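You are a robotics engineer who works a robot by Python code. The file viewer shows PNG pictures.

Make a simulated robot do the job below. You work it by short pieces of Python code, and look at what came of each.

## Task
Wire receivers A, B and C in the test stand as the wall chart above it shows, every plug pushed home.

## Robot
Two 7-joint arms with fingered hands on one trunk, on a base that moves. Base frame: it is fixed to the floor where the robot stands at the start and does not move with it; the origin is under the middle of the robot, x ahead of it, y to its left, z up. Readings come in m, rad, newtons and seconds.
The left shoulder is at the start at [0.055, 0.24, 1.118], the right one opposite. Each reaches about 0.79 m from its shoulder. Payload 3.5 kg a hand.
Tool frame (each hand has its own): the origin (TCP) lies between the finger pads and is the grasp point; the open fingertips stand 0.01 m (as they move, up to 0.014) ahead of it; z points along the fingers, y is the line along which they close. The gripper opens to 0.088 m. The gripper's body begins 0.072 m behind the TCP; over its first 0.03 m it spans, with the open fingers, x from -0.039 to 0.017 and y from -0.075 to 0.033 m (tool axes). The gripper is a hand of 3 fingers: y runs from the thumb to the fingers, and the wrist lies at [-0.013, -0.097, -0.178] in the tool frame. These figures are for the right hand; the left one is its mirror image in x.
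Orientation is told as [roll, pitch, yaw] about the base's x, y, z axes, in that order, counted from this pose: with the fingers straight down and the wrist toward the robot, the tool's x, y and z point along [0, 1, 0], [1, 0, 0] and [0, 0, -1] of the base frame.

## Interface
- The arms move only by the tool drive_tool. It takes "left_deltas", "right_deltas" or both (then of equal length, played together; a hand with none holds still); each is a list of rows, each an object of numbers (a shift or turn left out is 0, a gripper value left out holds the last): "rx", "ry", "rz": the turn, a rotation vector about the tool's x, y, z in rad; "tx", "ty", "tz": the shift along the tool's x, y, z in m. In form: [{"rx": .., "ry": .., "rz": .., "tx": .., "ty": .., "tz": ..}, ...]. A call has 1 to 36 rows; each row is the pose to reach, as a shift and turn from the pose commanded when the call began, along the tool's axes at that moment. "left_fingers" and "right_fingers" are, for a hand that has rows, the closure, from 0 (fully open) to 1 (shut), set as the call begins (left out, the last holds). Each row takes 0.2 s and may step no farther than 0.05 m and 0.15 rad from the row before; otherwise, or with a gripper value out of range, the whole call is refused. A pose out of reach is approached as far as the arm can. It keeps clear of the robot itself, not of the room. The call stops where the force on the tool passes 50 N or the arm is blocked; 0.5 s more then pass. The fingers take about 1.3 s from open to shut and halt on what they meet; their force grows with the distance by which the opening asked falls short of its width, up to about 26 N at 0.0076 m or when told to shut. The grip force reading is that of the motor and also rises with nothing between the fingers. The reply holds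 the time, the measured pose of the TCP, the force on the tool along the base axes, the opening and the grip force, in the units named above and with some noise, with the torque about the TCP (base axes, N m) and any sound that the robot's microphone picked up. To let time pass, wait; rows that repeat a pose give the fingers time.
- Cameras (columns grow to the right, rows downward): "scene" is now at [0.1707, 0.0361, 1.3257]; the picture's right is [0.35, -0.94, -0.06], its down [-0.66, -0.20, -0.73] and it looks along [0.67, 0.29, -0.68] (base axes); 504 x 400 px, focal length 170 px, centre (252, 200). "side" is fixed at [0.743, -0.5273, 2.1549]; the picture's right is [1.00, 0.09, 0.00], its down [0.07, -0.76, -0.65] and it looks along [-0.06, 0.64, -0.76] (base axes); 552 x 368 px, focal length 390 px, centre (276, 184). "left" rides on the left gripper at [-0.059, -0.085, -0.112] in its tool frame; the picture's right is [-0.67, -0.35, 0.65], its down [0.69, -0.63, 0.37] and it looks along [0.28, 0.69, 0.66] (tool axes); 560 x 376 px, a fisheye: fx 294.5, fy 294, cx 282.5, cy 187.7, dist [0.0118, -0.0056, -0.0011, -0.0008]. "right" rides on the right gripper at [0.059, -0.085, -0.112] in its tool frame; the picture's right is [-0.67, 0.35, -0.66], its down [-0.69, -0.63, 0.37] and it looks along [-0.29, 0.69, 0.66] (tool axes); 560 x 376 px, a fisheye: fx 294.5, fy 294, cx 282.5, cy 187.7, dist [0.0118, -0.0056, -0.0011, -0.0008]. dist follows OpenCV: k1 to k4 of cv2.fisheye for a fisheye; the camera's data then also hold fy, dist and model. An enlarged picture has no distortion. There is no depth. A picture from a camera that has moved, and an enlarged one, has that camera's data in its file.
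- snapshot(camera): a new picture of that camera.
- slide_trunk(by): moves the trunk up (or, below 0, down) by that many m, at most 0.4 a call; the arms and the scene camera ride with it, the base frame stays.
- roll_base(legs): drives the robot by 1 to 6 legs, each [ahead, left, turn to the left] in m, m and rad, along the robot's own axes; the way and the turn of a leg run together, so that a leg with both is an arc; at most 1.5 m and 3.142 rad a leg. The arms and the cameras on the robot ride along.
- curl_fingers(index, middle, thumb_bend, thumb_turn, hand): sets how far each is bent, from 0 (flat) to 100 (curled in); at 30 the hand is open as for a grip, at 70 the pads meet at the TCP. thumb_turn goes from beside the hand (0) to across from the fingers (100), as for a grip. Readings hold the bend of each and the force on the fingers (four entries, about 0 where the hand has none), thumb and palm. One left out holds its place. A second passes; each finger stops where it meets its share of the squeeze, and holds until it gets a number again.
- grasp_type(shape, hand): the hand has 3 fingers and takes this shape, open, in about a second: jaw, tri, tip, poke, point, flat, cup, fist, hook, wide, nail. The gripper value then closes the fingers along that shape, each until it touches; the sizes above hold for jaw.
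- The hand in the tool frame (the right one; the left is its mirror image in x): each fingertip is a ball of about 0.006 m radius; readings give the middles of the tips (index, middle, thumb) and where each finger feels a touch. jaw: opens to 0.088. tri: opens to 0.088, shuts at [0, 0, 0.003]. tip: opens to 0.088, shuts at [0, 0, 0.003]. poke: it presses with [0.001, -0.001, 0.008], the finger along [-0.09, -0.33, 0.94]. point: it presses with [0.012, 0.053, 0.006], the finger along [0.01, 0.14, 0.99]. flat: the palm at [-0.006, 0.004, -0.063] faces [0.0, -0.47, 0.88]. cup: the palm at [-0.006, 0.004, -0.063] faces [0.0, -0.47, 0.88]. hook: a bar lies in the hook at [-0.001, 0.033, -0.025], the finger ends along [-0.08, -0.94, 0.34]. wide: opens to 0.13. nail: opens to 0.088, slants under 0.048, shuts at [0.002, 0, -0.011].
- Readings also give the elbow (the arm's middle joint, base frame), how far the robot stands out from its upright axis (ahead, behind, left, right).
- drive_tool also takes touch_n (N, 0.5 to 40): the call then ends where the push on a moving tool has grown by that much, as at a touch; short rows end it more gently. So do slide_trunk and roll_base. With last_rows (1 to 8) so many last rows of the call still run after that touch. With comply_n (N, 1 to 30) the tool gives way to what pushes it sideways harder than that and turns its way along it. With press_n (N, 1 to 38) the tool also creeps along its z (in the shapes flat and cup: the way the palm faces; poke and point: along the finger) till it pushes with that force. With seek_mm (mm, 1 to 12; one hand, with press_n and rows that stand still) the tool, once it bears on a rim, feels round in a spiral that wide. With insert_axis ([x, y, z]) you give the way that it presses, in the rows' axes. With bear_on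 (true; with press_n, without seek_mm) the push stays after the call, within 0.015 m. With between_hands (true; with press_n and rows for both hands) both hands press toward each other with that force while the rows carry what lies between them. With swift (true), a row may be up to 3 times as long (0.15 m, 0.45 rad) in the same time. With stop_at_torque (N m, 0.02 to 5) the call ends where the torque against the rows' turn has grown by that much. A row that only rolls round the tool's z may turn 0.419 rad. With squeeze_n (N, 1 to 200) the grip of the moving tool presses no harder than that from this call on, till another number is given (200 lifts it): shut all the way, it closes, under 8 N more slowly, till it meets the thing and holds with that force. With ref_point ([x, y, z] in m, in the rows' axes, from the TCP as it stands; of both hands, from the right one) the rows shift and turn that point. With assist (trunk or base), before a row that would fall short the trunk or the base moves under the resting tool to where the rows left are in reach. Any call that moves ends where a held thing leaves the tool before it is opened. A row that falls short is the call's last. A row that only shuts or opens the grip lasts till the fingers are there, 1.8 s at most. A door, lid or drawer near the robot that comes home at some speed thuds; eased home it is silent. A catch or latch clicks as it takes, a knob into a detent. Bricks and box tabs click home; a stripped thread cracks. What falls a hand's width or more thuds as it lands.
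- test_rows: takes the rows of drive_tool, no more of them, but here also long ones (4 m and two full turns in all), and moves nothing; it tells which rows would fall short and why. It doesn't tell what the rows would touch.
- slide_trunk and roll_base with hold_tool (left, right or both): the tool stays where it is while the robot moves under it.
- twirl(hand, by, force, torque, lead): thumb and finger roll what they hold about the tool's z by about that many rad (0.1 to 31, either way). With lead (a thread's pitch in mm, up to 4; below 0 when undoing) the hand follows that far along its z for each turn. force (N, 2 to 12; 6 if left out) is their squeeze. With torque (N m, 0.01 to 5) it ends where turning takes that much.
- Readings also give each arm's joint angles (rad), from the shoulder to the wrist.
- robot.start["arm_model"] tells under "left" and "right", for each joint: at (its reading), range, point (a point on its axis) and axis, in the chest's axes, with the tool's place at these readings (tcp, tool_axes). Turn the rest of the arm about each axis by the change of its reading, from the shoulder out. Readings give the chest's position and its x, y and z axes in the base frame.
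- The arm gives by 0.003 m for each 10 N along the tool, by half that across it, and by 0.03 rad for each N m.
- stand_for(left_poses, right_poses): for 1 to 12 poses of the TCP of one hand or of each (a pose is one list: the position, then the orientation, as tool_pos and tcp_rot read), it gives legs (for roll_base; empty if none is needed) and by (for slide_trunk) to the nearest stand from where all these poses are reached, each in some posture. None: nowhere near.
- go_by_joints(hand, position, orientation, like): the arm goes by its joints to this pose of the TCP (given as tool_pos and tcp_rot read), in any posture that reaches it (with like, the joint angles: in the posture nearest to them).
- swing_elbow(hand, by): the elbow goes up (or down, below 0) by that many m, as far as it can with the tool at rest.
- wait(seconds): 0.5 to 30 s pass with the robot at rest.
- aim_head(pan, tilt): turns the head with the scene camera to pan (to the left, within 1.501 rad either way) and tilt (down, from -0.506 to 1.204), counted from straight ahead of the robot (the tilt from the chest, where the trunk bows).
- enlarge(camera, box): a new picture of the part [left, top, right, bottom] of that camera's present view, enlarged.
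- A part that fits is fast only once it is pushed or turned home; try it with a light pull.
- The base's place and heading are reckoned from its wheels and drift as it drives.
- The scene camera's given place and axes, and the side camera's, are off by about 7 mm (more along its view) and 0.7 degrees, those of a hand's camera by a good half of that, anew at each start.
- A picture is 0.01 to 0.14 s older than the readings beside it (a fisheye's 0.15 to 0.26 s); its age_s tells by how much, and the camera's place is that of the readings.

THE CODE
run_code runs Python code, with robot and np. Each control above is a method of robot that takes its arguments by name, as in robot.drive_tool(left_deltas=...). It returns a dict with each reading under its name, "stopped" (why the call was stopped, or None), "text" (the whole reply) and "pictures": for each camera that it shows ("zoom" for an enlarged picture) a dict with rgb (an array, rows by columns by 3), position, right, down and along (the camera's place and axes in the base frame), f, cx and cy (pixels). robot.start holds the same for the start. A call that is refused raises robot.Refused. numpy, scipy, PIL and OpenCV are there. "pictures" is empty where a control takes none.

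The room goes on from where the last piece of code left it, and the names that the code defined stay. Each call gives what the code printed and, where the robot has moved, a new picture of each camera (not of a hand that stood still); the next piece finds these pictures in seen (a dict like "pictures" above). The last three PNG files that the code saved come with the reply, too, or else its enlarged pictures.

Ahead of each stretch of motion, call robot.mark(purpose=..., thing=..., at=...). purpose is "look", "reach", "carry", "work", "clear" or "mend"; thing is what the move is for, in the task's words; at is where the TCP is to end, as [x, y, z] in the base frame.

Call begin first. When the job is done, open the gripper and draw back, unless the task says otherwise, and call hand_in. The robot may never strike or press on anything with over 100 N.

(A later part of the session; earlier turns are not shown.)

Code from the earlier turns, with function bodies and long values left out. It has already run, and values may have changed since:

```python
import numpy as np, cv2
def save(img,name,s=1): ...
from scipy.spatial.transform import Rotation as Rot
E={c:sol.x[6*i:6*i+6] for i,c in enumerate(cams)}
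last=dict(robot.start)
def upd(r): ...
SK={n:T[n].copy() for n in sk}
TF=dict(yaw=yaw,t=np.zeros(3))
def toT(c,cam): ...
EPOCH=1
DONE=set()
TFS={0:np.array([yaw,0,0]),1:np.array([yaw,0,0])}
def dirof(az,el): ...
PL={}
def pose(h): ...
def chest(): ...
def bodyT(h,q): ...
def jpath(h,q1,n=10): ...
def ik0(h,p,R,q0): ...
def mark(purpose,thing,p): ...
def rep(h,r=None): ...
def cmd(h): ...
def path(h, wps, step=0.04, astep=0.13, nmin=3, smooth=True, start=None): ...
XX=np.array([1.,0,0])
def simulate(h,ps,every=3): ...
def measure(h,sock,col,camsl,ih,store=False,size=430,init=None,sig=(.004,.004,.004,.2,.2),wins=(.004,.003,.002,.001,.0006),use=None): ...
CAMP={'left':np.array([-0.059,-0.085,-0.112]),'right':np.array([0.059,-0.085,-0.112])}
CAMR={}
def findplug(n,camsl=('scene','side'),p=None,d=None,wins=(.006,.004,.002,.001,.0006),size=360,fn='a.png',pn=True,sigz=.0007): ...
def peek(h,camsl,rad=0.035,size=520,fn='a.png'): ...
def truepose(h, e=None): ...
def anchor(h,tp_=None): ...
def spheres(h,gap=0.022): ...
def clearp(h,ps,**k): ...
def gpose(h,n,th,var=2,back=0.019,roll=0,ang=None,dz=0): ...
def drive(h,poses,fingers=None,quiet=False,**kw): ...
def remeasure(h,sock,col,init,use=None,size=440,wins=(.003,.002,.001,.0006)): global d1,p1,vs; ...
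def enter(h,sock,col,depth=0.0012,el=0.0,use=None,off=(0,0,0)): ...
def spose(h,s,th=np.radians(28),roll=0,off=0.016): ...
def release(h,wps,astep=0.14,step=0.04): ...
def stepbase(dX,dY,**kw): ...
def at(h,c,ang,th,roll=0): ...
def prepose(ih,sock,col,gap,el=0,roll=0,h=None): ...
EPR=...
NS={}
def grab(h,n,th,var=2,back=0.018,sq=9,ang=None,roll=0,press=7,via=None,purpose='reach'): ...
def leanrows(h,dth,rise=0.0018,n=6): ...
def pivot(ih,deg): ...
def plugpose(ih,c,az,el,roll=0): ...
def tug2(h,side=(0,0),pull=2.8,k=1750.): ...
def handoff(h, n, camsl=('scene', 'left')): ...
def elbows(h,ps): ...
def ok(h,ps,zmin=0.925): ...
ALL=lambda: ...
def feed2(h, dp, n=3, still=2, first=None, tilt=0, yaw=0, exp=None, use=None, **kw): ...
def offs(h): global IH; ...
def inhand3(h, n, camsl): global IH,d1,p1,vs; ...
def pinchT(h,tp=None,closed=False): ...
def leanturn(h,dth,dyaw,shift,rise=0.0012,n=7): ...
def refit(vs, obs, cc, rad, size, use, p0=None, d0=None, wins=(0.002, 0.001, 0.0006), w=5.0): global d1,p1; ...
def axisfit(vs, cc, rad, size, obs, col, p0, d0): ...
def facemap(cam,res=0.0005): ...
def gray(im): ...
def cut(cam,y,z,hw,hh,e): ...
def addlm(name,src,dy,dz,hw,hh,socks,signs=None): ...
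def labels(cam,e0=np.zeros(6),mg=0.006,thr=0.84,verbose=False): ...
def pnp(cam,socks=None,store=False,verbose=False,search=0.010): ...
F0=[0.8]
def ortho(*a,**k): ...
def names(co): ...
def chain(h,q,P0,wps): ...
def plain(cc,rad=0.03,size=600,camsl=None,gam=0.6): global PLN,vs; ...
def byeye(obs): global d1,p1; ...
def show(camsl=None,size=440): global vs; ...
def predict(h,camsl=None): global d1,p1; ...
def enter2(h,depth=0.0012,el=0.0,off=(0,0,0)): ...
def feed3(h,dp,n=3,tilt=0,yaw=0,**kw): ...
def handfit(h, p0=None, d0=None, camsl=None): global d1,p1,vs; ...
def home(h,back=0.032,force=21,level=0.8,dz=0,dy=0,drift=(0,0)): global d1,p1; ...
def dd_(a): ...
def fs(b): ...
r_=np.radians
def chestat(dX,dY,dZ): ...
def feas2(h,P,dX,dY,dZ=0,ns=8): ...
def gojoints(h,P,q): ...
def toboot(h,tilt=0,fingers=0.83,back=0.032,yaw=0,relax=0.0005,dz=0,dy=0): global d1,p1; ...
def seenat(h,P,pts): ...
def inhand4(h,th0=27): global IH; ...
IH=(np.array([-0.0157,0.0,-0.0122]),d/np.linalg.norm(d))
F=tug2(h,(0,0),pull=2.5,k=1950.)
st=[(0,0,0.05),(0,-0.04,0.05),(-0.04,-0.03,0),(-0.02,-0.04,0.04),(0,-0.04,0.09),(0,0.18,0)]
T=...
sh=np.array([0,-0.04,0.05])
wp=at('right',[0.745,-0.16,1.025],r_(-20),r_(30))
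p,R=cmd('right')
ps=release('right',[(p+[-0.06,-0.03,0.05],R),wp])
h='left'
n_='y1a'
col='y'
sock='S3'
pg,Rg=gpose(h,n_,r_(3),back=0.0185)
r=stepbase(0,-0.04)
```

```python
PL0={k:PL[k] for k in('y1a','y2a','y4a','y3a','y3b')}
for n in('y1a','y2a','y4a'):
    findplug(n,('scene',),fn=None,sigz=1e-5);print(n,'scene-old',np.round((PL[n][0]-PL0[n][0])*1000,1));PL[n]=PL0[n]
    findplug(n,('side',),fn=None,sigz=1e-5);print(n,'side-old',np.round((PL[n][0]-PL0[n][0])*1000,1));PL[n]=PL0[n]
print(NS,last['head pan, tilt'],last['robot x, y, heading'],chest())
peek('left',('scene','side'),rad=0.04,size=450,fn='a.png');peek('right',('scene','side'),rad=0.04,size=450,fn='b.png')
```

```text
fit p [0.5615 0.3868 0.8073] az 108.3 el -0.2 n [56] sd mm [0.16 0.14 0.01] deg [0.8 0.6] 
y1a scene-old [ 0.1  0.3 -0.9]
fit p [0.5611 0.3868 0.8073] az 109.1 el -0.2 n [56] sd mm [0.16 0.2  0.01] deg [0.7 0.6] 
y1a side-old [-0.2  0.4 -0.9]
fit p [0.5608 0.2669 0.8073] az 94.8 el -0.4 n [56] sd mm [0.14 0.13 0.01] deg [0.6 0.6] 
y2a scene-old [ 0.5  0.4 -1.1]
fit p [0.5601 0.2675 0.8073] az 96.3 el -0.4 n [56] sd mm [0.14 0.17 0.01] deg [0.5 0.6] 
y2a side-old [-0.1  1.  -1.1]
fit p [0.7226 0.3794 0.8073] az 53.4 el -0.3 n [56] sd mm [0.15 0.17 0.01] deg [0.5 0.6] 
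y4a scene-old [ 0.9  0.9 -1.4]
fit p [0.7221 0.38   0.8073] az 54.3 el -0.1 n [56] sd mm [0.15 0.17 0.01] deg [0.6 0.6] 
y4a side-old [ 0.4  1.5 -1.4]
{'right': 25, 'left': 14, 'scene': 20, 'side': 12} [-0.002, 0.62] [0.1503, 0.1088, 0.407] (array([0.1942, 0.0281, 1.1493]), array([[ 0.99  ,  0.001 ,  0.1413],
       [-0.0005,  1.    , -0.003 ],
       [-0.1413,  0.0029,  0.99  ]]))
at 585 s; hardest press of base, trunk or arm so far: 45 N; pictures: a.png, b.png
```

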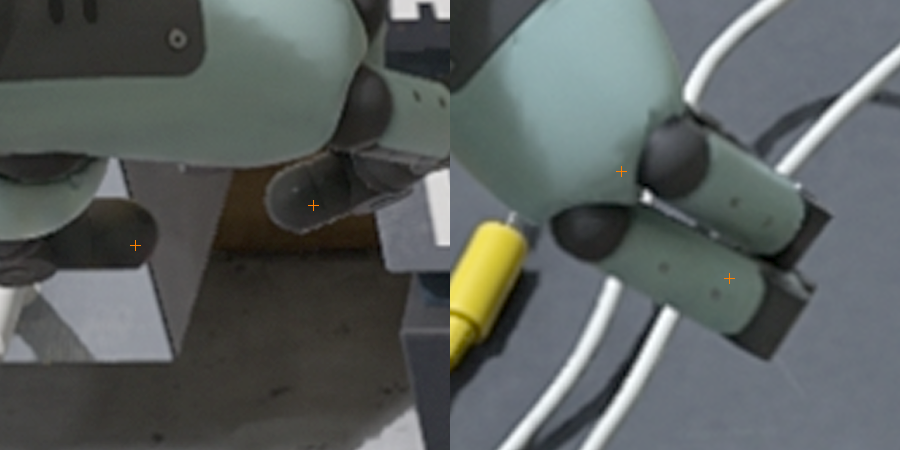

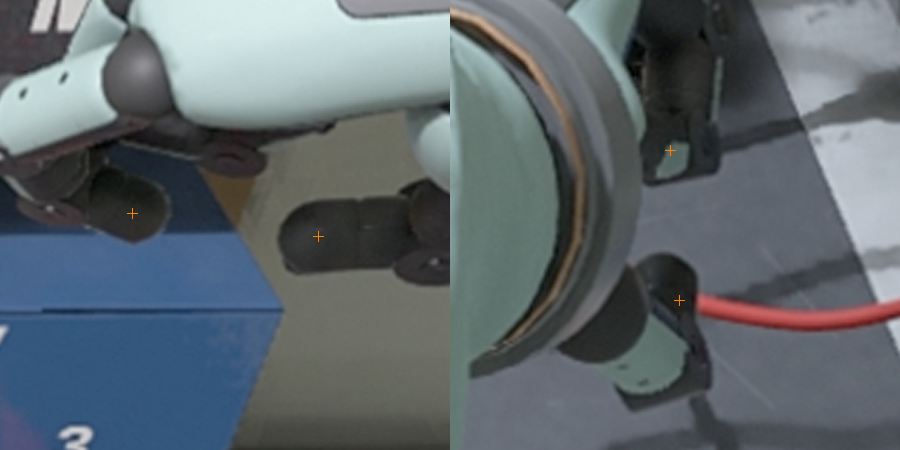

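```python
for hh in('left','right'):
    print(hh,pnp(hh),E[hh],EPR[hh]);labels(hh,pnp(hh),mg=0.007,verbose=True)
    c=toT(robot.snapshot(camera=hh)['pictures'][hh],hh);pm,Rm=pose(hh);print('cam-from-reading',np.round((c['position']-(pm+Rm@(CAMP[hh]+CAMR[hh]@E[hh][:3])))*1000,1))
print(TF,TFS[EPOCH],TFS[EPOCH-1])
```

```text
left [ 0.0027  0.0063 -0.0013  0.0071 -0.0027 -0.0016] [-0.0057 -0.0011  0.0049  0.0039 -0.0073  0.0015] (array([ 1.429,  1.213, -1.061,  2.058,  1.471, -1.119,  0.209]), array([ 0.0027,  0.0063, -0.0013,  0.0071, -0.0027, -0.0016]))
left 17  BLlnb(-0.1,0.0;0.98) CLlnb(-0.1,0.1;0.96) BVvid(0.0,-0.0;0.99) CVvid(-0.1,0.0;0.95) BVdeo(0.0,0.0;0.98) CVdeo(-0.0,0.1;0.97) AP12v(0.1,-0.0;0.96) BP12v(-0.1,-0.1;0.94) P1n(-0.0,-0.0;0.99) P2n(0.0,0.0;1.00) D3n(0.1,0.1;0.96) P3n(0.1,-0.0;1.00) BLbig(-0.0,-0.0;0.99) CLbig(-0.0,-0.2;0.99)
cam-from-reading [-0.2  1.3  0.2]
right [ 0.0023 -0.007   0.0024 -0.0064 -0.0029 -0.0016] [-0.0012 -0.0054 -0.0085 -0.0003 -0.0022 -0.0055] (array([ 1.293,  1.326, -0.873,  1.82 ,  1.834, -1.107, -0.284]), array([ 0.0023, -0.007 ,  0.0024, -0.0064, -0.0029, -0.0016]))
right 13  ALlnb(-0.1,0.1;0.98) ALin(-0.1,0.0;0.98) BLin(0.0,-0.4;0.87) CLin(-0.1,-0.0;0.92) AVvid(-0.1,0.0;0.99) CVvid(-0.1,0.1;0.96) AVdeo(0.1,-0.1;0.99) AP12v(-0.0,-0.1;0.98) BP12v(-0.1,-0.2;0.98) CP12v(-0.1,0.1;0.96) S1n(0.0,0.1;0.99) D1n(0.1,-0.0;0.98) P1n(0.1,-0.2;0.98) S2n(-0.0,0.1;0.99) D2n(0.1,0.0;0.88) P2n(0.0,-0.0;0.99) S3n(0.0,0.1;1.00) D3n(-0.1,0.2;0.96) P3n(0.2,0.1;0.98) ALbig(-0.1,0.0;0.91) CLbig(-0.1,-0.1;0.99) S2sel(0.0,0.1;0.99) S3tor(0.1,0.1;0.99) D2dish(0.2,-0.2;0.97)
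cam-from-reading [0.2 0.3 1.6]
{'yaw': np.float64(0.40812476581596646), 't': array([0.0013, 0.0096, 0.    ])} [0.4081 0.0013 0.0096] [0.4144 0.0032 0.0049]
at 585 s; hardest press of base, trunk or arm so far: 45 N; pictures: 15773_zoom.png, 15774_zoom.png, 15775_zoom.png
```

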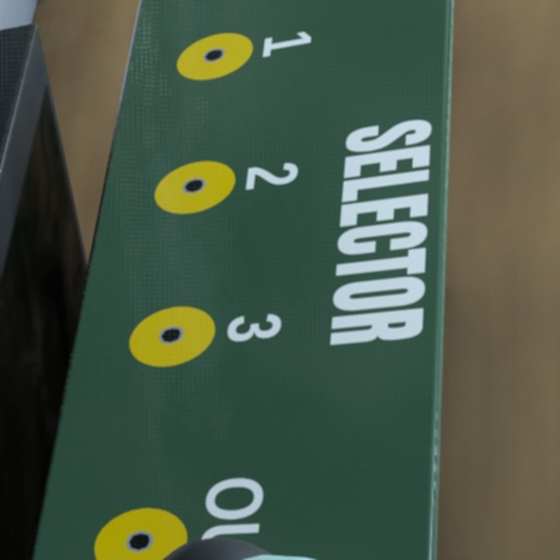

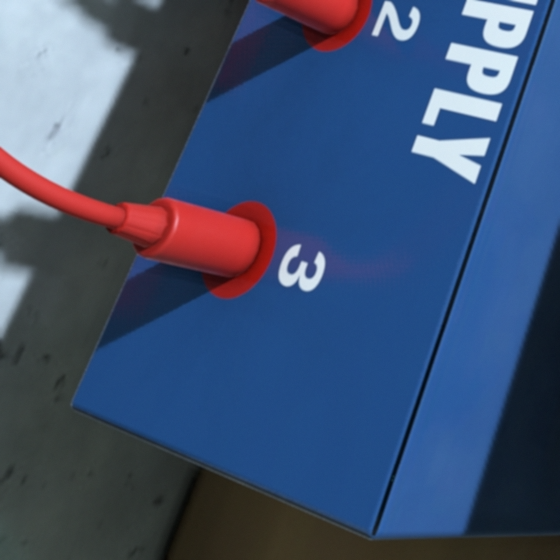

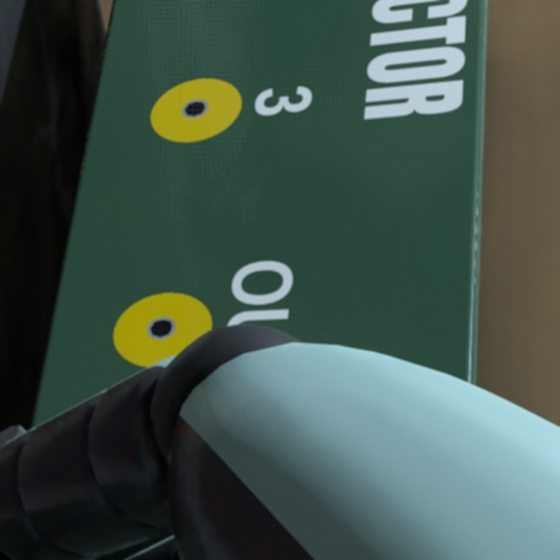

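```python
for n in PL0: PL[n]=PL0[n]
pg,Rg=gpose(h,n_,r_(3),back=0.0185);hov=(pg+[0,0,0.045],Rg)
b=feas2(h,hov,0,0);print({k:(None if v is None else (np.round(v[0],2),round(v[1],2),round(v[2],3))) for k,v in b.items()})
for th in (3,42):
    bb=feas2(h,gpose(h,n_,r_(th)),0,0);print(th,{k:(None if v is None else (np.round(v[0],2),round(v[1],2),round(v[2],3))) for k,v in bb.items()})
qh=b[-1][0];jpath(h,qh,6)
```

```text
{-1: (array([ 0.04,  0.94, -0.14,  2.34,  0.95, -1.82,  1.52]), np.float64(0.18), np.float64(0.964)), 1: None}
3 {-1: (array([ 0.  ,  0.9 , -0.23,  2.24,  0.77, -1.65,  1.47]), np.float64(0.27), np.float64(0.953)), 1: None}
42 {-1: (array([ 0.96,  1.1 , -1.46,  2.13,  1.32, -2.45,  2.39]), np.float64(0.38), np.float64(1.062)), 1: (array([ 1.8 ,  0.76, -2.51,  2.11, -2.83,  1.71, -1.55]), np.float64(0.03), np.float64(1.201))}
   [0.71 0.17 1.04] wrist [0.6  0.23 1.2 ] elbow [0.46 0.48 1.18]
   [0.7  0.18 1.  ] wrist [0.59 0.24 1.16] elbow [0.45 0.49 1.13]
   [0.68 0.2  0.96] wrist [0.58 0.25 1.13] elbow [0.43 0.49 1.08]
   [0.66 0.23 0.92] wrist [0.56 0.27 1.09] elbow [0.4  0.5  1.04]
   [0.64 0.26 0.89] wrist [0.54 0.29 1.06] elbow [0.36 0.51 1.  ]
   [0.61 0.31 0.86] wrist [0.51 0.32 1.04] elbow [0.3  0.51 0.98]
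   [0.57 0.37 0.84] wrist [0.47 0.34 1.02] elbow [0.24 0.51 0.96]
at 585 s; hardest press of base, trunk or arm so far: 45 N; pictures: none, as the robot has not moved
```

```python
qh,e_,m_=ik0(h,*hov,[0.1,1.25,-0.3,2.34,1.0,-1.5,1.7]);print(qh,m_,bodyT(h,qh)[3])
mark('reach','yellow lead plug',pg)
r=gojoints(h,hov,qh)
EPR.pop('left',None);EPR.pop('right',None)
pt,Rt=truepose('right');pm,Rm=pose('right');print('right',np.round((pt-pm)*1000,1),np.degrees(Rot.from_matrix(Rt@Rm.T).as_rotvec()));print('scene',pnp('scene'))
e,im=handoff(h,n_,('scene','side'));save(im,'a.png');print(last[h+'_fingertips'])
peek(h,('scene','side'),rad=0.04,size=500,fn='b.png')
```

```text
[ 0.1364  1.2404 -0.3612  2.3426  0.9456 -1.6417  1.7448] 0.17069525097001081 [0.2718 0.5469 1.0386]
t 587.9 left p [0.5666 0.3703 0.8413] F [ 1.7  0.2 -0.7] w 0.0188 g 0.1 ff [0.0, 0.0, 0.1, 0.1, 0.0, 0.1] q [ 0.15  1.23 -0.36  2.36  0.96 -1.69  1.76] stop: None
None
right [-0.1  1.2  0.8] [ 0.0043 -0.0452 -0.0873]
scene [-0.0027 -0.0001 -0.      0.0002  0.0036  0.0029]
fit p [0.5613 0.3872 0.8076] az 108.1 el -0.3 n [4, 56] sd mm [0.14 0.56 0.61] deg [0.5 0.6] 
fit p [0.5609 0.3845 0.8073] az 108.8 el -0.3 n [56] sd mm [0.11 0.13 0.01] deg [0.5 0.6] 
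true-reading mm [0.3 2.6 0.4] deg -0.7 reading-cmd [-0.3 -0.7  0.4]
[[-0.002, 0.0159, -0.0098], [0.0067, -0.0022, -0.0402], [-0.0025, -0.0157, -0.0106]]
at 588 s; hardest press of base, trunk or arm so far: 45 N; pictures: scene, right, left, side, a.png, b.png
```

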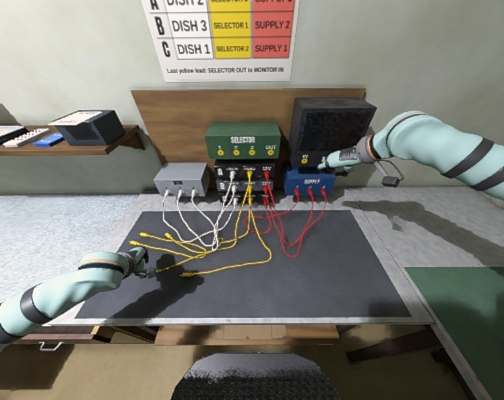

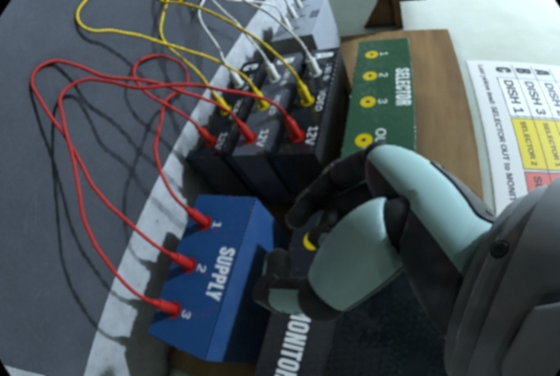

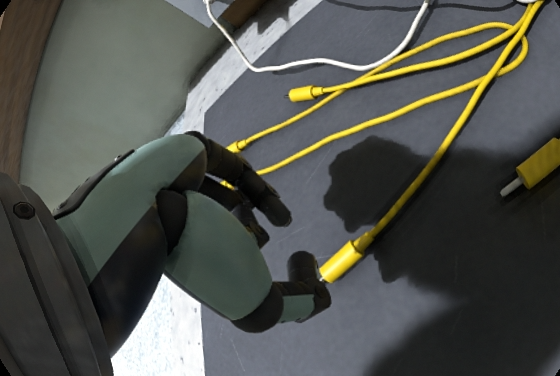

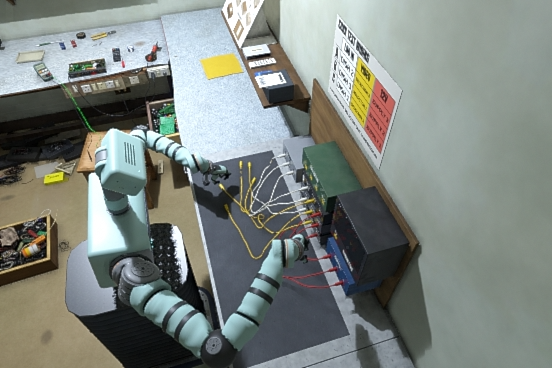

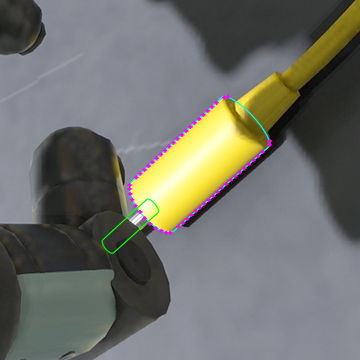

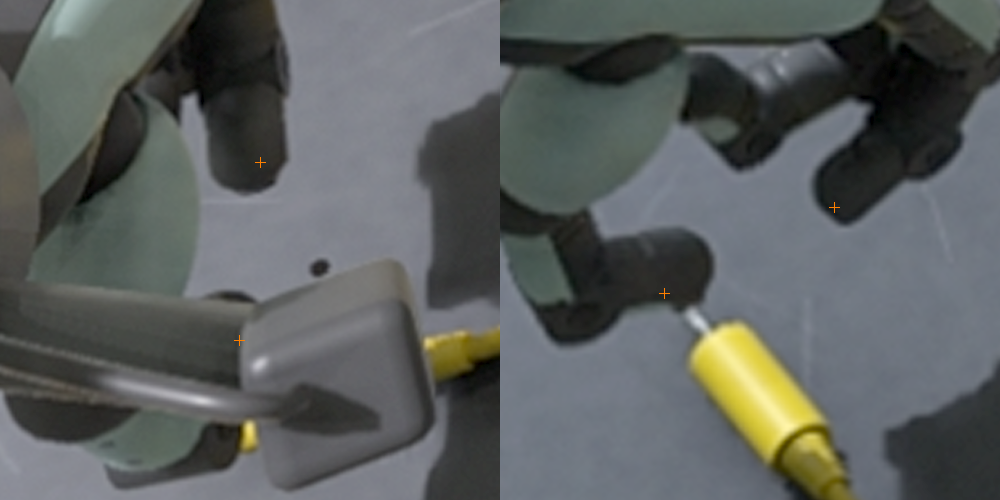

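```python
PL[n_]=PL0[n_]
pt,Rt=pose(h);anchor(h,(pt+[0.0009,0.0032,0],Rt))
sep=grab(h,n_,r_(3),back=0.0188,sq=6,press=3)
inhand4(h,3)
```

```text
elbow lowest [0.264 0.537 1.007] row 5 end [0.26 0.54 1.01] ikerr 0.000
  >> hardest press of base, trunk or arm so far: 45 N | stops so far: 1
  >> hardest press of base, trunk or arm so far: 45 N | stops so far: 1
t 590.7 left p [0.5671 0.3679 0.795 ] F [ 1.1 -0.2  2.1] w 0.0193 g 0.0 ff [2.5, 0.0, 0.0, 0.0, 0.6, 0.0] q [ 0.12  1.14 -0.44  2.27  0.78 -1.58  1.7 ] stop: None
t 592.2 left p [0.5681 0.3698 0.7947] F [0.7 1.4 1.3] w 0.0099 g 6.3 ff [5.0, 0.0, 0.0, 0.0, 3.9, 0.0] q [ 0.12  1.14 -0.44  2.27  0.78 -1.58  1.7 ] stop: None
  >> hardest press of base, trunk or arm so far: 45 N | stops so far: 1
[[-0.0025  0.0095 -0.0109]
 [-0.0018 -0.0116 -0.0113]] [[-0.0047, 0.007, -0.01], None, [-0.0025, -0.0069, -0.0126]]
tip separation 21.1
fit p [0.5607 0.3863 0.8055] az 108.1 el -0.8 n [34] sd mm [0.41 0.66 0.66] deg [2.3 2.9] 
pinch 20.6 mm behind shoulder; axis-pinch [ 0.  -0.9 -0.1] theta 3.6 yaw 0.2
at 592 s; hardest press of base, trunk or arm so far: 45 N; pictures: scene, left, side, a.png
```

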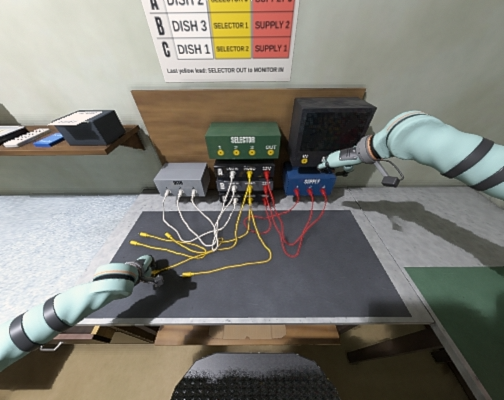

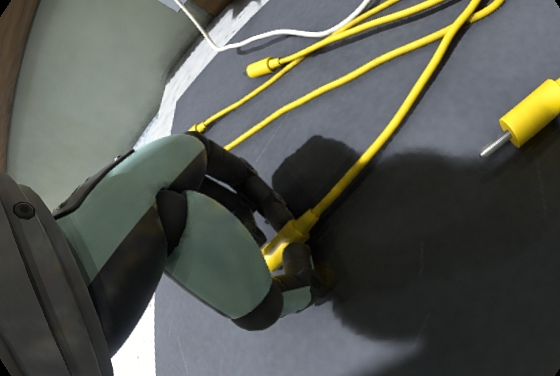

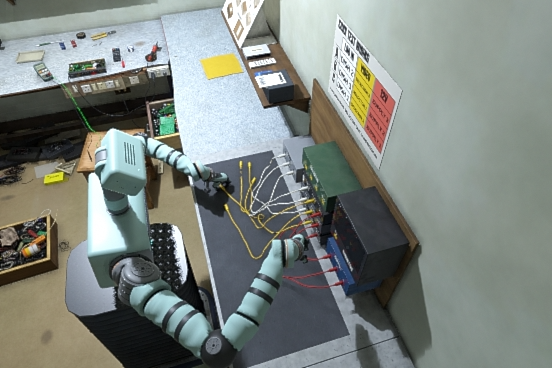

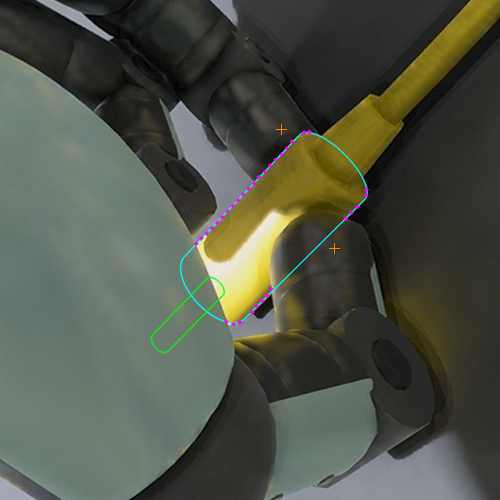

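```python
print(spheres(h,0.012)[0])
ps=leanrows(h,38,rise=0.0013,n=7);simulate(h,ps,every=2);clearp(h,ps,gap=0.012)
P=ps[-1];print('camera',P[0]+P[1]@CAMP[h])
assert ok(h,ps,zmin=0.94)
mark('carry','yellow lead plug to SELECTOR 3',spose(h,sock)[0])
r=drive(h,ps+[ps[-1]]);print(last[h+'_fingertips'],last.get(h+'_touch'))
inhand4(h,28)
```

```text
['idxMCP', 'midMCP', 'idxPIP', 'idxP1', 'midPIP', 'midP1', 'midDIP', 'idxDIP', 'thDIP', 'thIP', 'thBase', 'palm1', 'palm2', 'palm3', 'palm4', 'palm5', 'wrist', 'w2', 'cam', 'stalk', 'flange', 'flange', 'flange', 'flange', 'flange', 'flange', 'flange', 'flange', 'flange', 'flange', 'flange', 'flange', 'flange']
    [0.568 0.37  0.795] [ 0.16  1.11 -0.48  2.25  0.79 -1.67  1.7 ] 0.0 [0.27 0.53 1.  ]
    [0.567 0.371 0.796] [ 0.26  1.02 -0.57  2.23  0.84 -2.01  1.76] 0.0 [0.3  0.51 0.98]
    [0.567 0.371 0.798] [ 0.34  0.88 -0.64  2.17  0.88 -2.37  1.8 ] 0.0 [0.32 0.48 0.95]
    [0.567 0.372 0.8  ] [ 0.36  0.78 -0.67  2.11  0.88 -2.59  1.82] 0.0 [0.33 0.46 0.93]
min margin 0.27
clearance 10.6 mm idxPIP-mat row 6/7
camera [0.5232 0.233  0.8458]
elbow lowest [0.326 0.462 0.93 ] row 6 end [0.33 0.46 0.93] ikerr 0.000
t 594.1 left p [0.5667 0.3707 0.8009] F [-0.5  0.2  0.1] w 0.0078 g 6.0 ff [3.9, 0.1, 0.0, 0.0, 3.4, 0.1] q [ 0.34  0.76 -0.65  2.13  0.86 -2.61  1.81] stop: None
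  >> hardest press of base, trunk or arm so far: 45 N | stops so far: 1
[[-0.0026, 0.0077, -0.0109], [0.0066, -0.0012, -0.0482], [-0.0018, -0.0116, -0.0113]] [[-0.0032, 0.0035, -0.0088], None, [-0.0009, -0.0067, -0.0111]]
fit p [0.5617 0.3796 0.8134] az 108.1 el 11.0 n [37] sd mm [0.33 1.05 0.24] deg [1.6 1.2] 
pinch 19.7 mm behind shoulder; axis-pinch [ 0.9  0.  -1.6] theta 29.6 yaw 0.1
at 594 s; hardest press of base, trunk or arm so far: 45 N; pictures: scene, left, side, a.png
```

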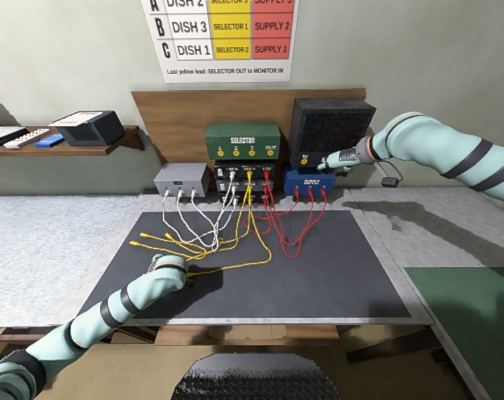

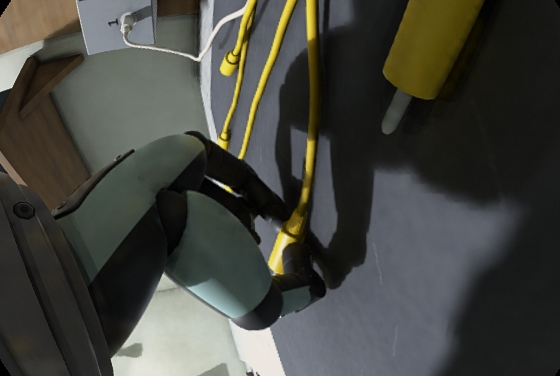

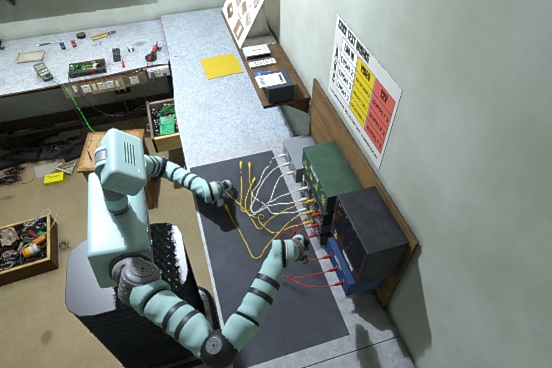

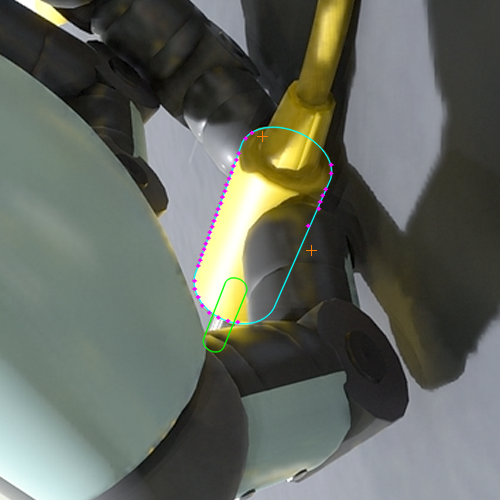

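```python
IHe=pivot(IH,8)
pre=prepose(IHe,sock,col,0.013,el=3,roll=0)
p,R=cmd(h)
lift=[(p+[0,0,0.003],R),(p+[0.001,0,0.009],R),(p+[0.004,0,0.018],R)]
wps=[plugpose(IHe,[0.615,0.375,0.875],88,8),plugpose(IHe,[0.675,0.30,0.965],52,5),plugpose(IHe,[0.72,0.16,1.055],18,4),plugpose(IHe,[0.785,0.052,1.081],0,3),pre]
ps=path(h,wps,start=lift[-1],step=0.03,astep=0.11)
allp=lift+ps;print(len(allp));simulate(h,allp,every=3);clearp(h,ps,gap=0.012);print(ok(h,allp))
```

```text
26
    [0.567 0.372 0.803] [ 0.35  0.77 -0.66  2.11  0.86 -2.58  1.8 ] 0.0 [0.32 0.46 0.93]
    [0.577 0.37  0.823] [ 0.37  0.8  -0.62  2.16  0.92 -2.57  1.76] 0.0 [0.33 0.47 0.94]
    [0.612 0.364 0.858] [ 0.48  1.08 -0.64  2.25  0.92 -2.04  1.46] 0.0 [0.35 0.52 1.01]
    [0.64  0.33  0.903] [ 0.59  1.18 -0.61  2.28  1.   -1.75  1.12] 0.0 [0.36 0.53 1.05]
    [0.667 0.291 0.949] [ 0.72  1.21 -0.56  2.24  1.17 -1.52  0.74] 0.0 [0.38 0.52 1.07]
    [0.688 0.224 0.996] [ 0.94  1.11 -0.6   2.15  1.4  -1.49  0.45] 0.0 [0.43 0.5  1.08]
    [0.71  0.153 1.042] [ 1.15  0.96 -0.63  1.97  1.63 -1.5   0.15] 0.0 [0.48 0.45 1.1 ]
    [0.754 0.08  1.061] [ 1.32  0.72 -0.67  1.63  1.74 -1.51 -0.15] 0.0 [0.53 0.38 1.11]
    [0.82  0.04  1.065] [ 1.47  0.5  -0.66  1.14  1.79 -1.49 -0.49] 0.0 [0.55 0.31 1.13]
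    [0.833 0.037 1.064] [ 1.5   0.46 -0.66  1.04  1.79 -1.48 -0.55] 0.0 [0.55 0.29 1.13]
min margin 0.22
clearance 32.5 mm midPIP-sel row 22/23
elbow lowest [0.325 0.456 0.927] row 2 end [0.55 0.29 1.13] ikerr 0.000
True
at 594 s; hardest press of base, trunk or arm so far: 45 N; pictures: scene, side
```

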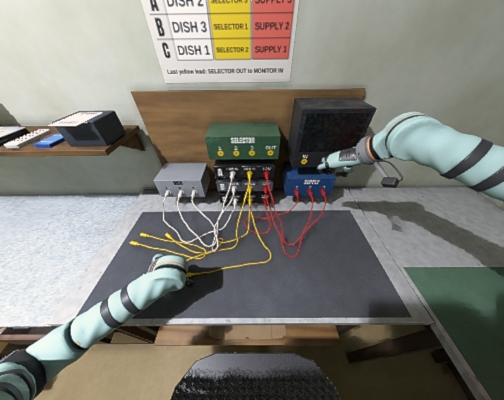

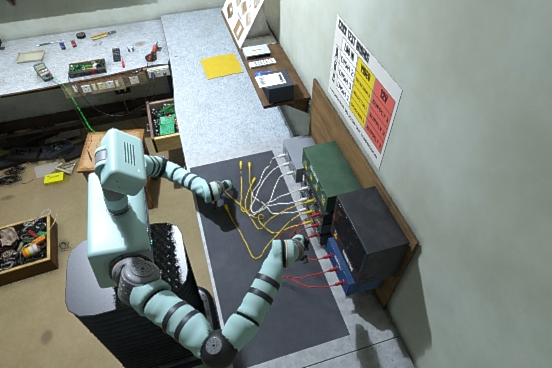

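```python
r=drive(h,lift,squeeze_n=9);t=np.array(last[h+'_fingertips']);sep=np.linalg.norm(t[0]-t[2]);print(sep,last.get(h+'_touch'))
if sep>0.0165 and min(last[h+'_finger forces'][0],last[h+'_finger forces'][4])>3:
    r=drive(h,ps+[ps[-1]],squeeze_n=10);print(last[h+'_fingertips'],last.get(h+'_touch'))
    p1,d1,vs=measure(h,sock,col,ALL(),IHe,use=(h,'scene','right'))
```

```text
t 595.1 left p [0.5694 0.3697 0.8192] F [-0.7  0.5  0.6] w 0.0056 g 8.7 ff [7.8, 0.1, 0.0, 0.1, 7.7, 0.0] q [ 0.33  0.73 -0.58  2.16  0.9  -2.68  1.78] stop: None
  >> hardest press of base, trunk or arm so far: 45 N | stops so far: 1
0.018267183690979846 [[-0.0017, 0.0038, -0.0105], None, [-0.0027, -0.0071, -0.0107]]
t 601.0 left p [0.8318 0.0372 1.0658] F [ 0.6 -0.1  0.3] w 0.0056 g 9.9 ff [7.8, 0.0, 0.1, 0.1, 7.7, 0.0] q [ 1.5   0.47 -0.65  1.08  1.77 -1.5  -0.51] stop: None
  >> hardest press of base, trunk or arm so far: 45 N | stops so far: 1
[[-0.0022, 0.0062, -0.0113], [0.0066, -0.0012, -0.0482], [-0.0019, -0.0105, -0.0123]] [[-0.0026, 0.0052, -0.0109], None, [-0.0025, -0.0067, -0.012]]
fit p [0.8421 0.039  1.077 ] az 0.1 el 4.5 n [37, 13, 58] sd mm [0.23 0.13 0.19] deg [0.4 0.6] 
tip-socket mm [-17.    0.3   1.6] shoulder [-29.9   0.2   0.6] in hand [ 0.0141 -0.0018 -0.0058] [ 0.9368 -0.0013  0.3497]
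at 601 s; hardest press of base, trunk or arm so far: 45 N; pictures: scene, left, side, a.png
```

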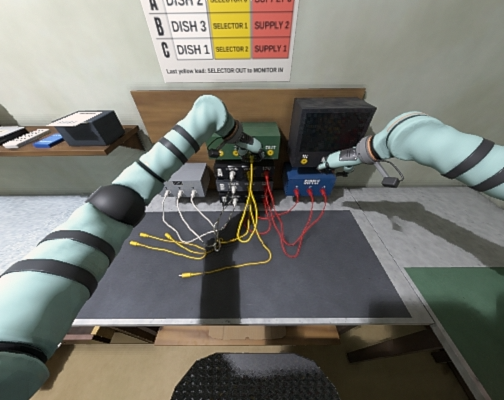

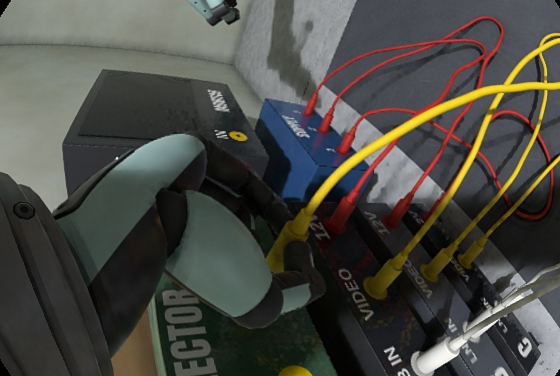

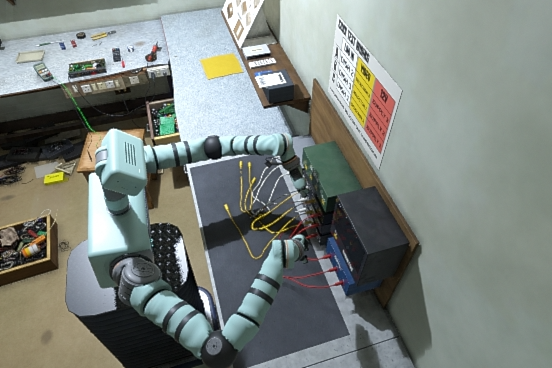

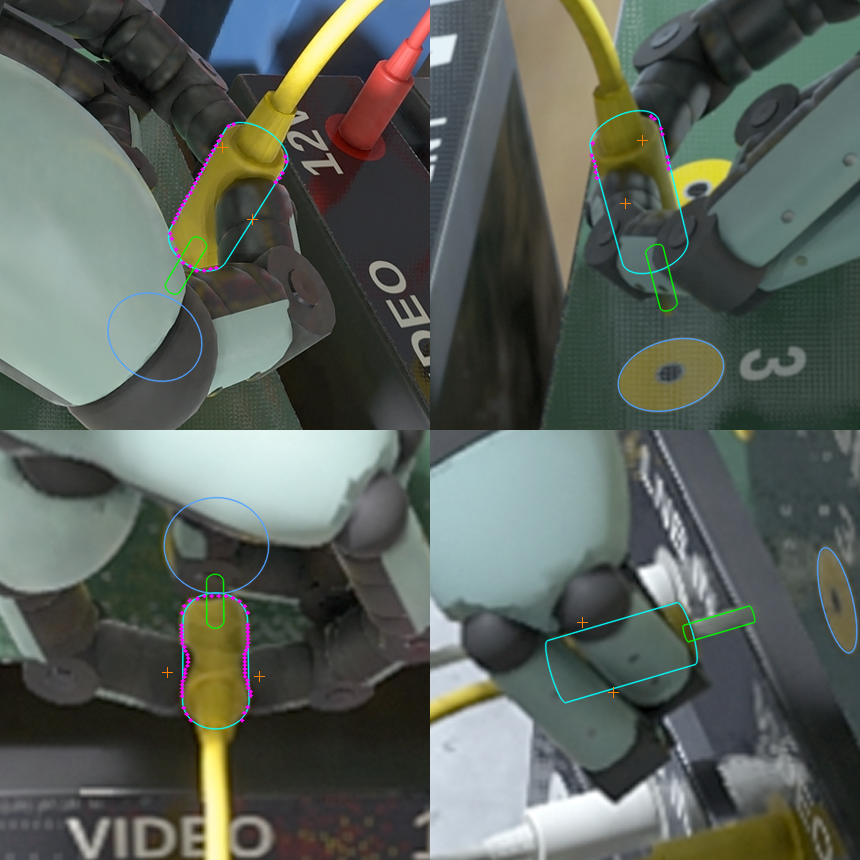

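```python
offs(h)
enter(h,sock,col,depth=0.002,el=3.0,use=(h,'scene','right'))
```

```text
pinch 18.8 mm behind shoulder; axis-pinch [ 0.1  1.1 -0.2] theta 20.6 yaw -0.5
axis-pinch (table) [-0.  -1.1  0.2] pinch-socket [-48.7   1.3  -1.1]
clearance 7.2 mm midPIP-sel row 0/1
t 602.7 left p [0.8485 0.0352 1.0649] F [-1.7  0.9 -0.4] w 0.0057 g 10.5 ff [8.0, 0.0, 0.0, 0.1, 8.3, 0.1] q [ 1.56  0.4  -0.63  0.88  1.8  -1.51 -0.62] stop: None
  >> hardest press of base, trunk or arm so far: 45 N | stops so far: 1
[[-0.0022, 0.0062, -0.0113], [0.0066, -0.0012, -0.0482], [-0.0028, -0.0097, -0.011]] [[-0.0032, 0.0054, -0.0114], None, [-0.0023, -0.0074, -0.0106]]
fit p [0.8606 0.0383 1.0759] az 1.3 el 3.7 n [35, 25, 53] sd mm [0.18 0.18 0.14] deg [0.6 0.5] 
tip-socket mm [ 1.6 -0.2  0.3] shoulder [-11.4  -0.4  -0.5] in hand [ 0.0155 -0.0031 -0.0052] [ 0.9409 -0.0207  0.3381]
at 603 s; hardest press of base, trunk or arm so far: 45 N; pictures: scene, left, side, a.png
```

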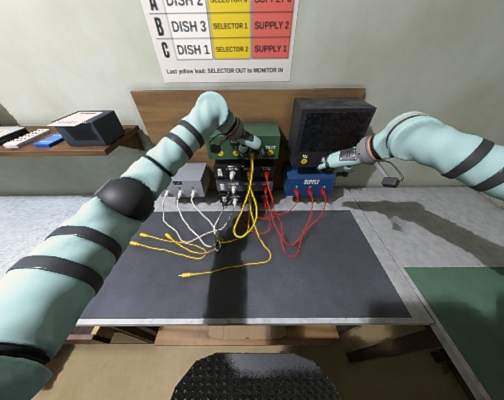

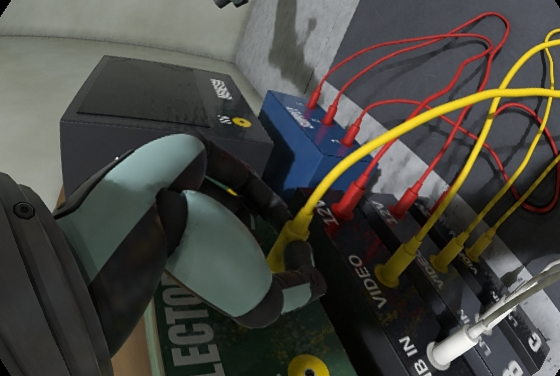

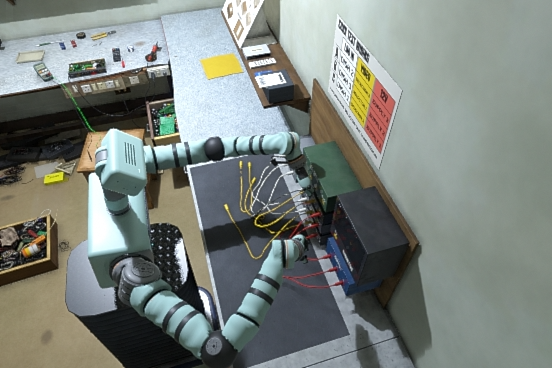

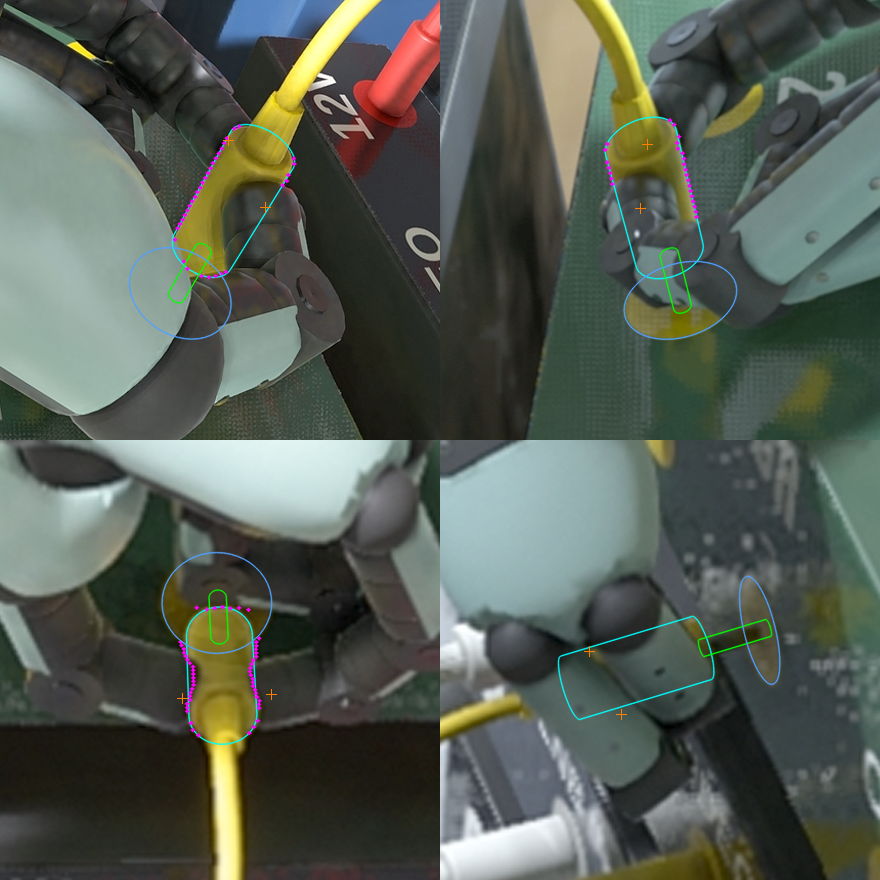

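```python
F0[0]=1.5
r=feed2(h,[0.007,0.0012,0.0014],n=4,tilt=2,use=(h,'scene','right'))
print('deflection',np.round((pose(h)[0]-cmd(h)[0])*1000,1))
```

```text
clear (np.float64(0.006933228668835396), 'midPIP', 'sel')
t 604.3 left p [0.8568 0.0368 1.0664] F [-4.5  0.7  0. ] w 0.0057 g 10.0 ff [9.1, 0.0, 0.0, 0.0, 10.2, 0.0] q [ 1.56  0.4  -0.62  0.87  1.78 -1.48 -0.66] stop: None
  >> hardest press of base, trunk or arm so far: 45 N | stops so far: 1
[[-0.0053, 0.0072, -0.0111], [0.0066, -0.0012, -0.0482], [-0.0028, -0.0097, -0.011]] [[-0.0046, 0.0044, -0.011], None, [-0.0034, -0.0068, -0.0107]]
fit p [0.8661 0.0393 1.077 ] az 0.2 el 2.2 n [39, 22, 46] sd mm [0.21 0.22 0.18] deg [0.7 0.6] 
tip-socket mm [7.1 0.7 1.1] shoulder [-5.9  0.6  0.6] in hand [ 0.0129 -0.0026 -0.0056] [ 0.9187 -0.0084  0.3948]
deflection [-2.2 -1.   2.1]
at 605 s; hardest press of base, trunk or arm so far: 45 N; pictures: scene, left, side, a.png
```

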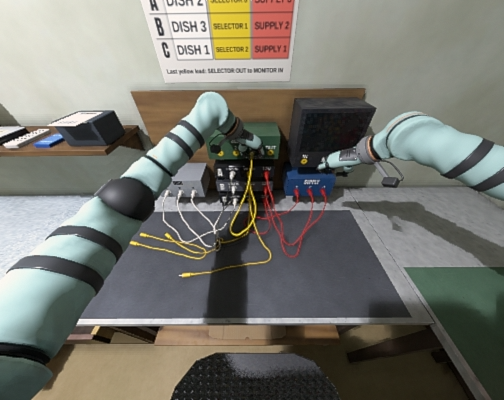

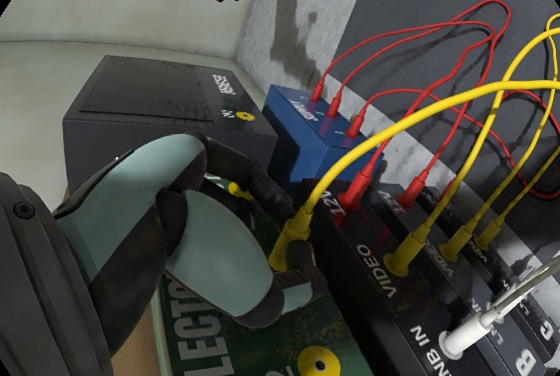

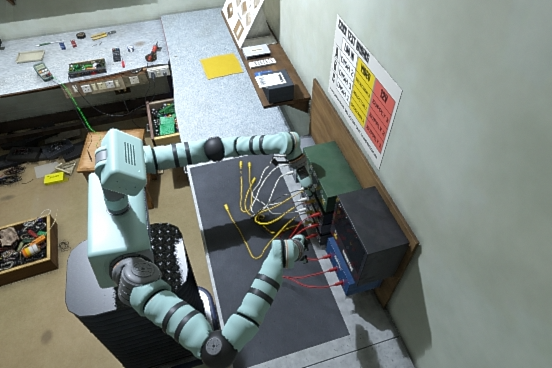

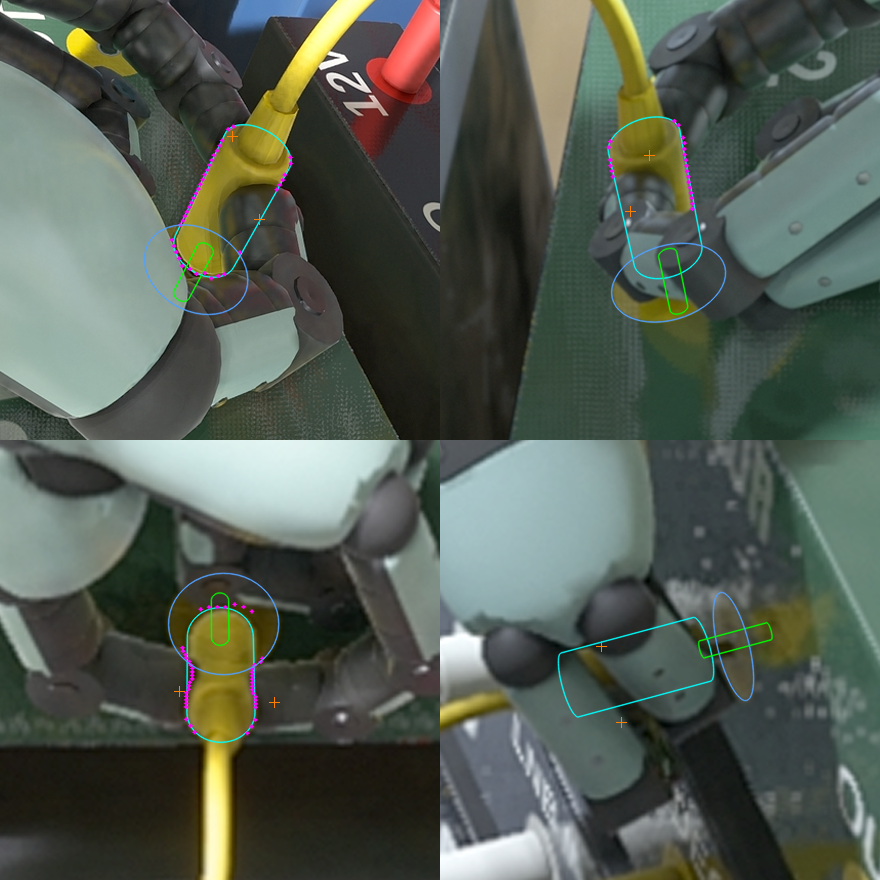

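```python
p1=SK[sock]+[-0.0059,0.0001,0.0001];d1=dirof(0,r_(1.5))
toboot(h,tilt=3,fingers=0.83,back=0.030,dz=-0.0003)
remeasure(h,sock,col,(p1,d1),(h,'scene','right','side'))
```

```text
move [-14.5  -0.7   0.9]
clearance 8.6 mm midPIP-sel row 0/7
t 607.0 left p [0.8425 0.0356 1.067 ] F [0.5 0.1 0.4] w 0.0148 g 0.1 ff [0.0, 0.1, 0.0, 0.0, 0.0, 0.0] q [ 1.5   0.45 -0.64  1.06  1.72 -1.45 -0.57] stop: None
  >> hardest press of base, trunk or arm so far: 45 N | stops so far: 1
fit p [0.8658 0.0385 1.0762] az 0.5 el 2.8 n [21, 14, 35, 36] sd mm [0.11 0.16 0.19] deg [0.5 0.6] 
tip-socket mm [ 6.8 -0.1  0.4] shoulder [-6.2 -0.2 -0.2] in hand [ 0.0249 -0.0029  0.0029] [ 0.9045 -0.0077  0.4263]
at 607 s; hardest press of base, trunk or arm so far: 45 N; pictures: scene, left, side, a.png
```

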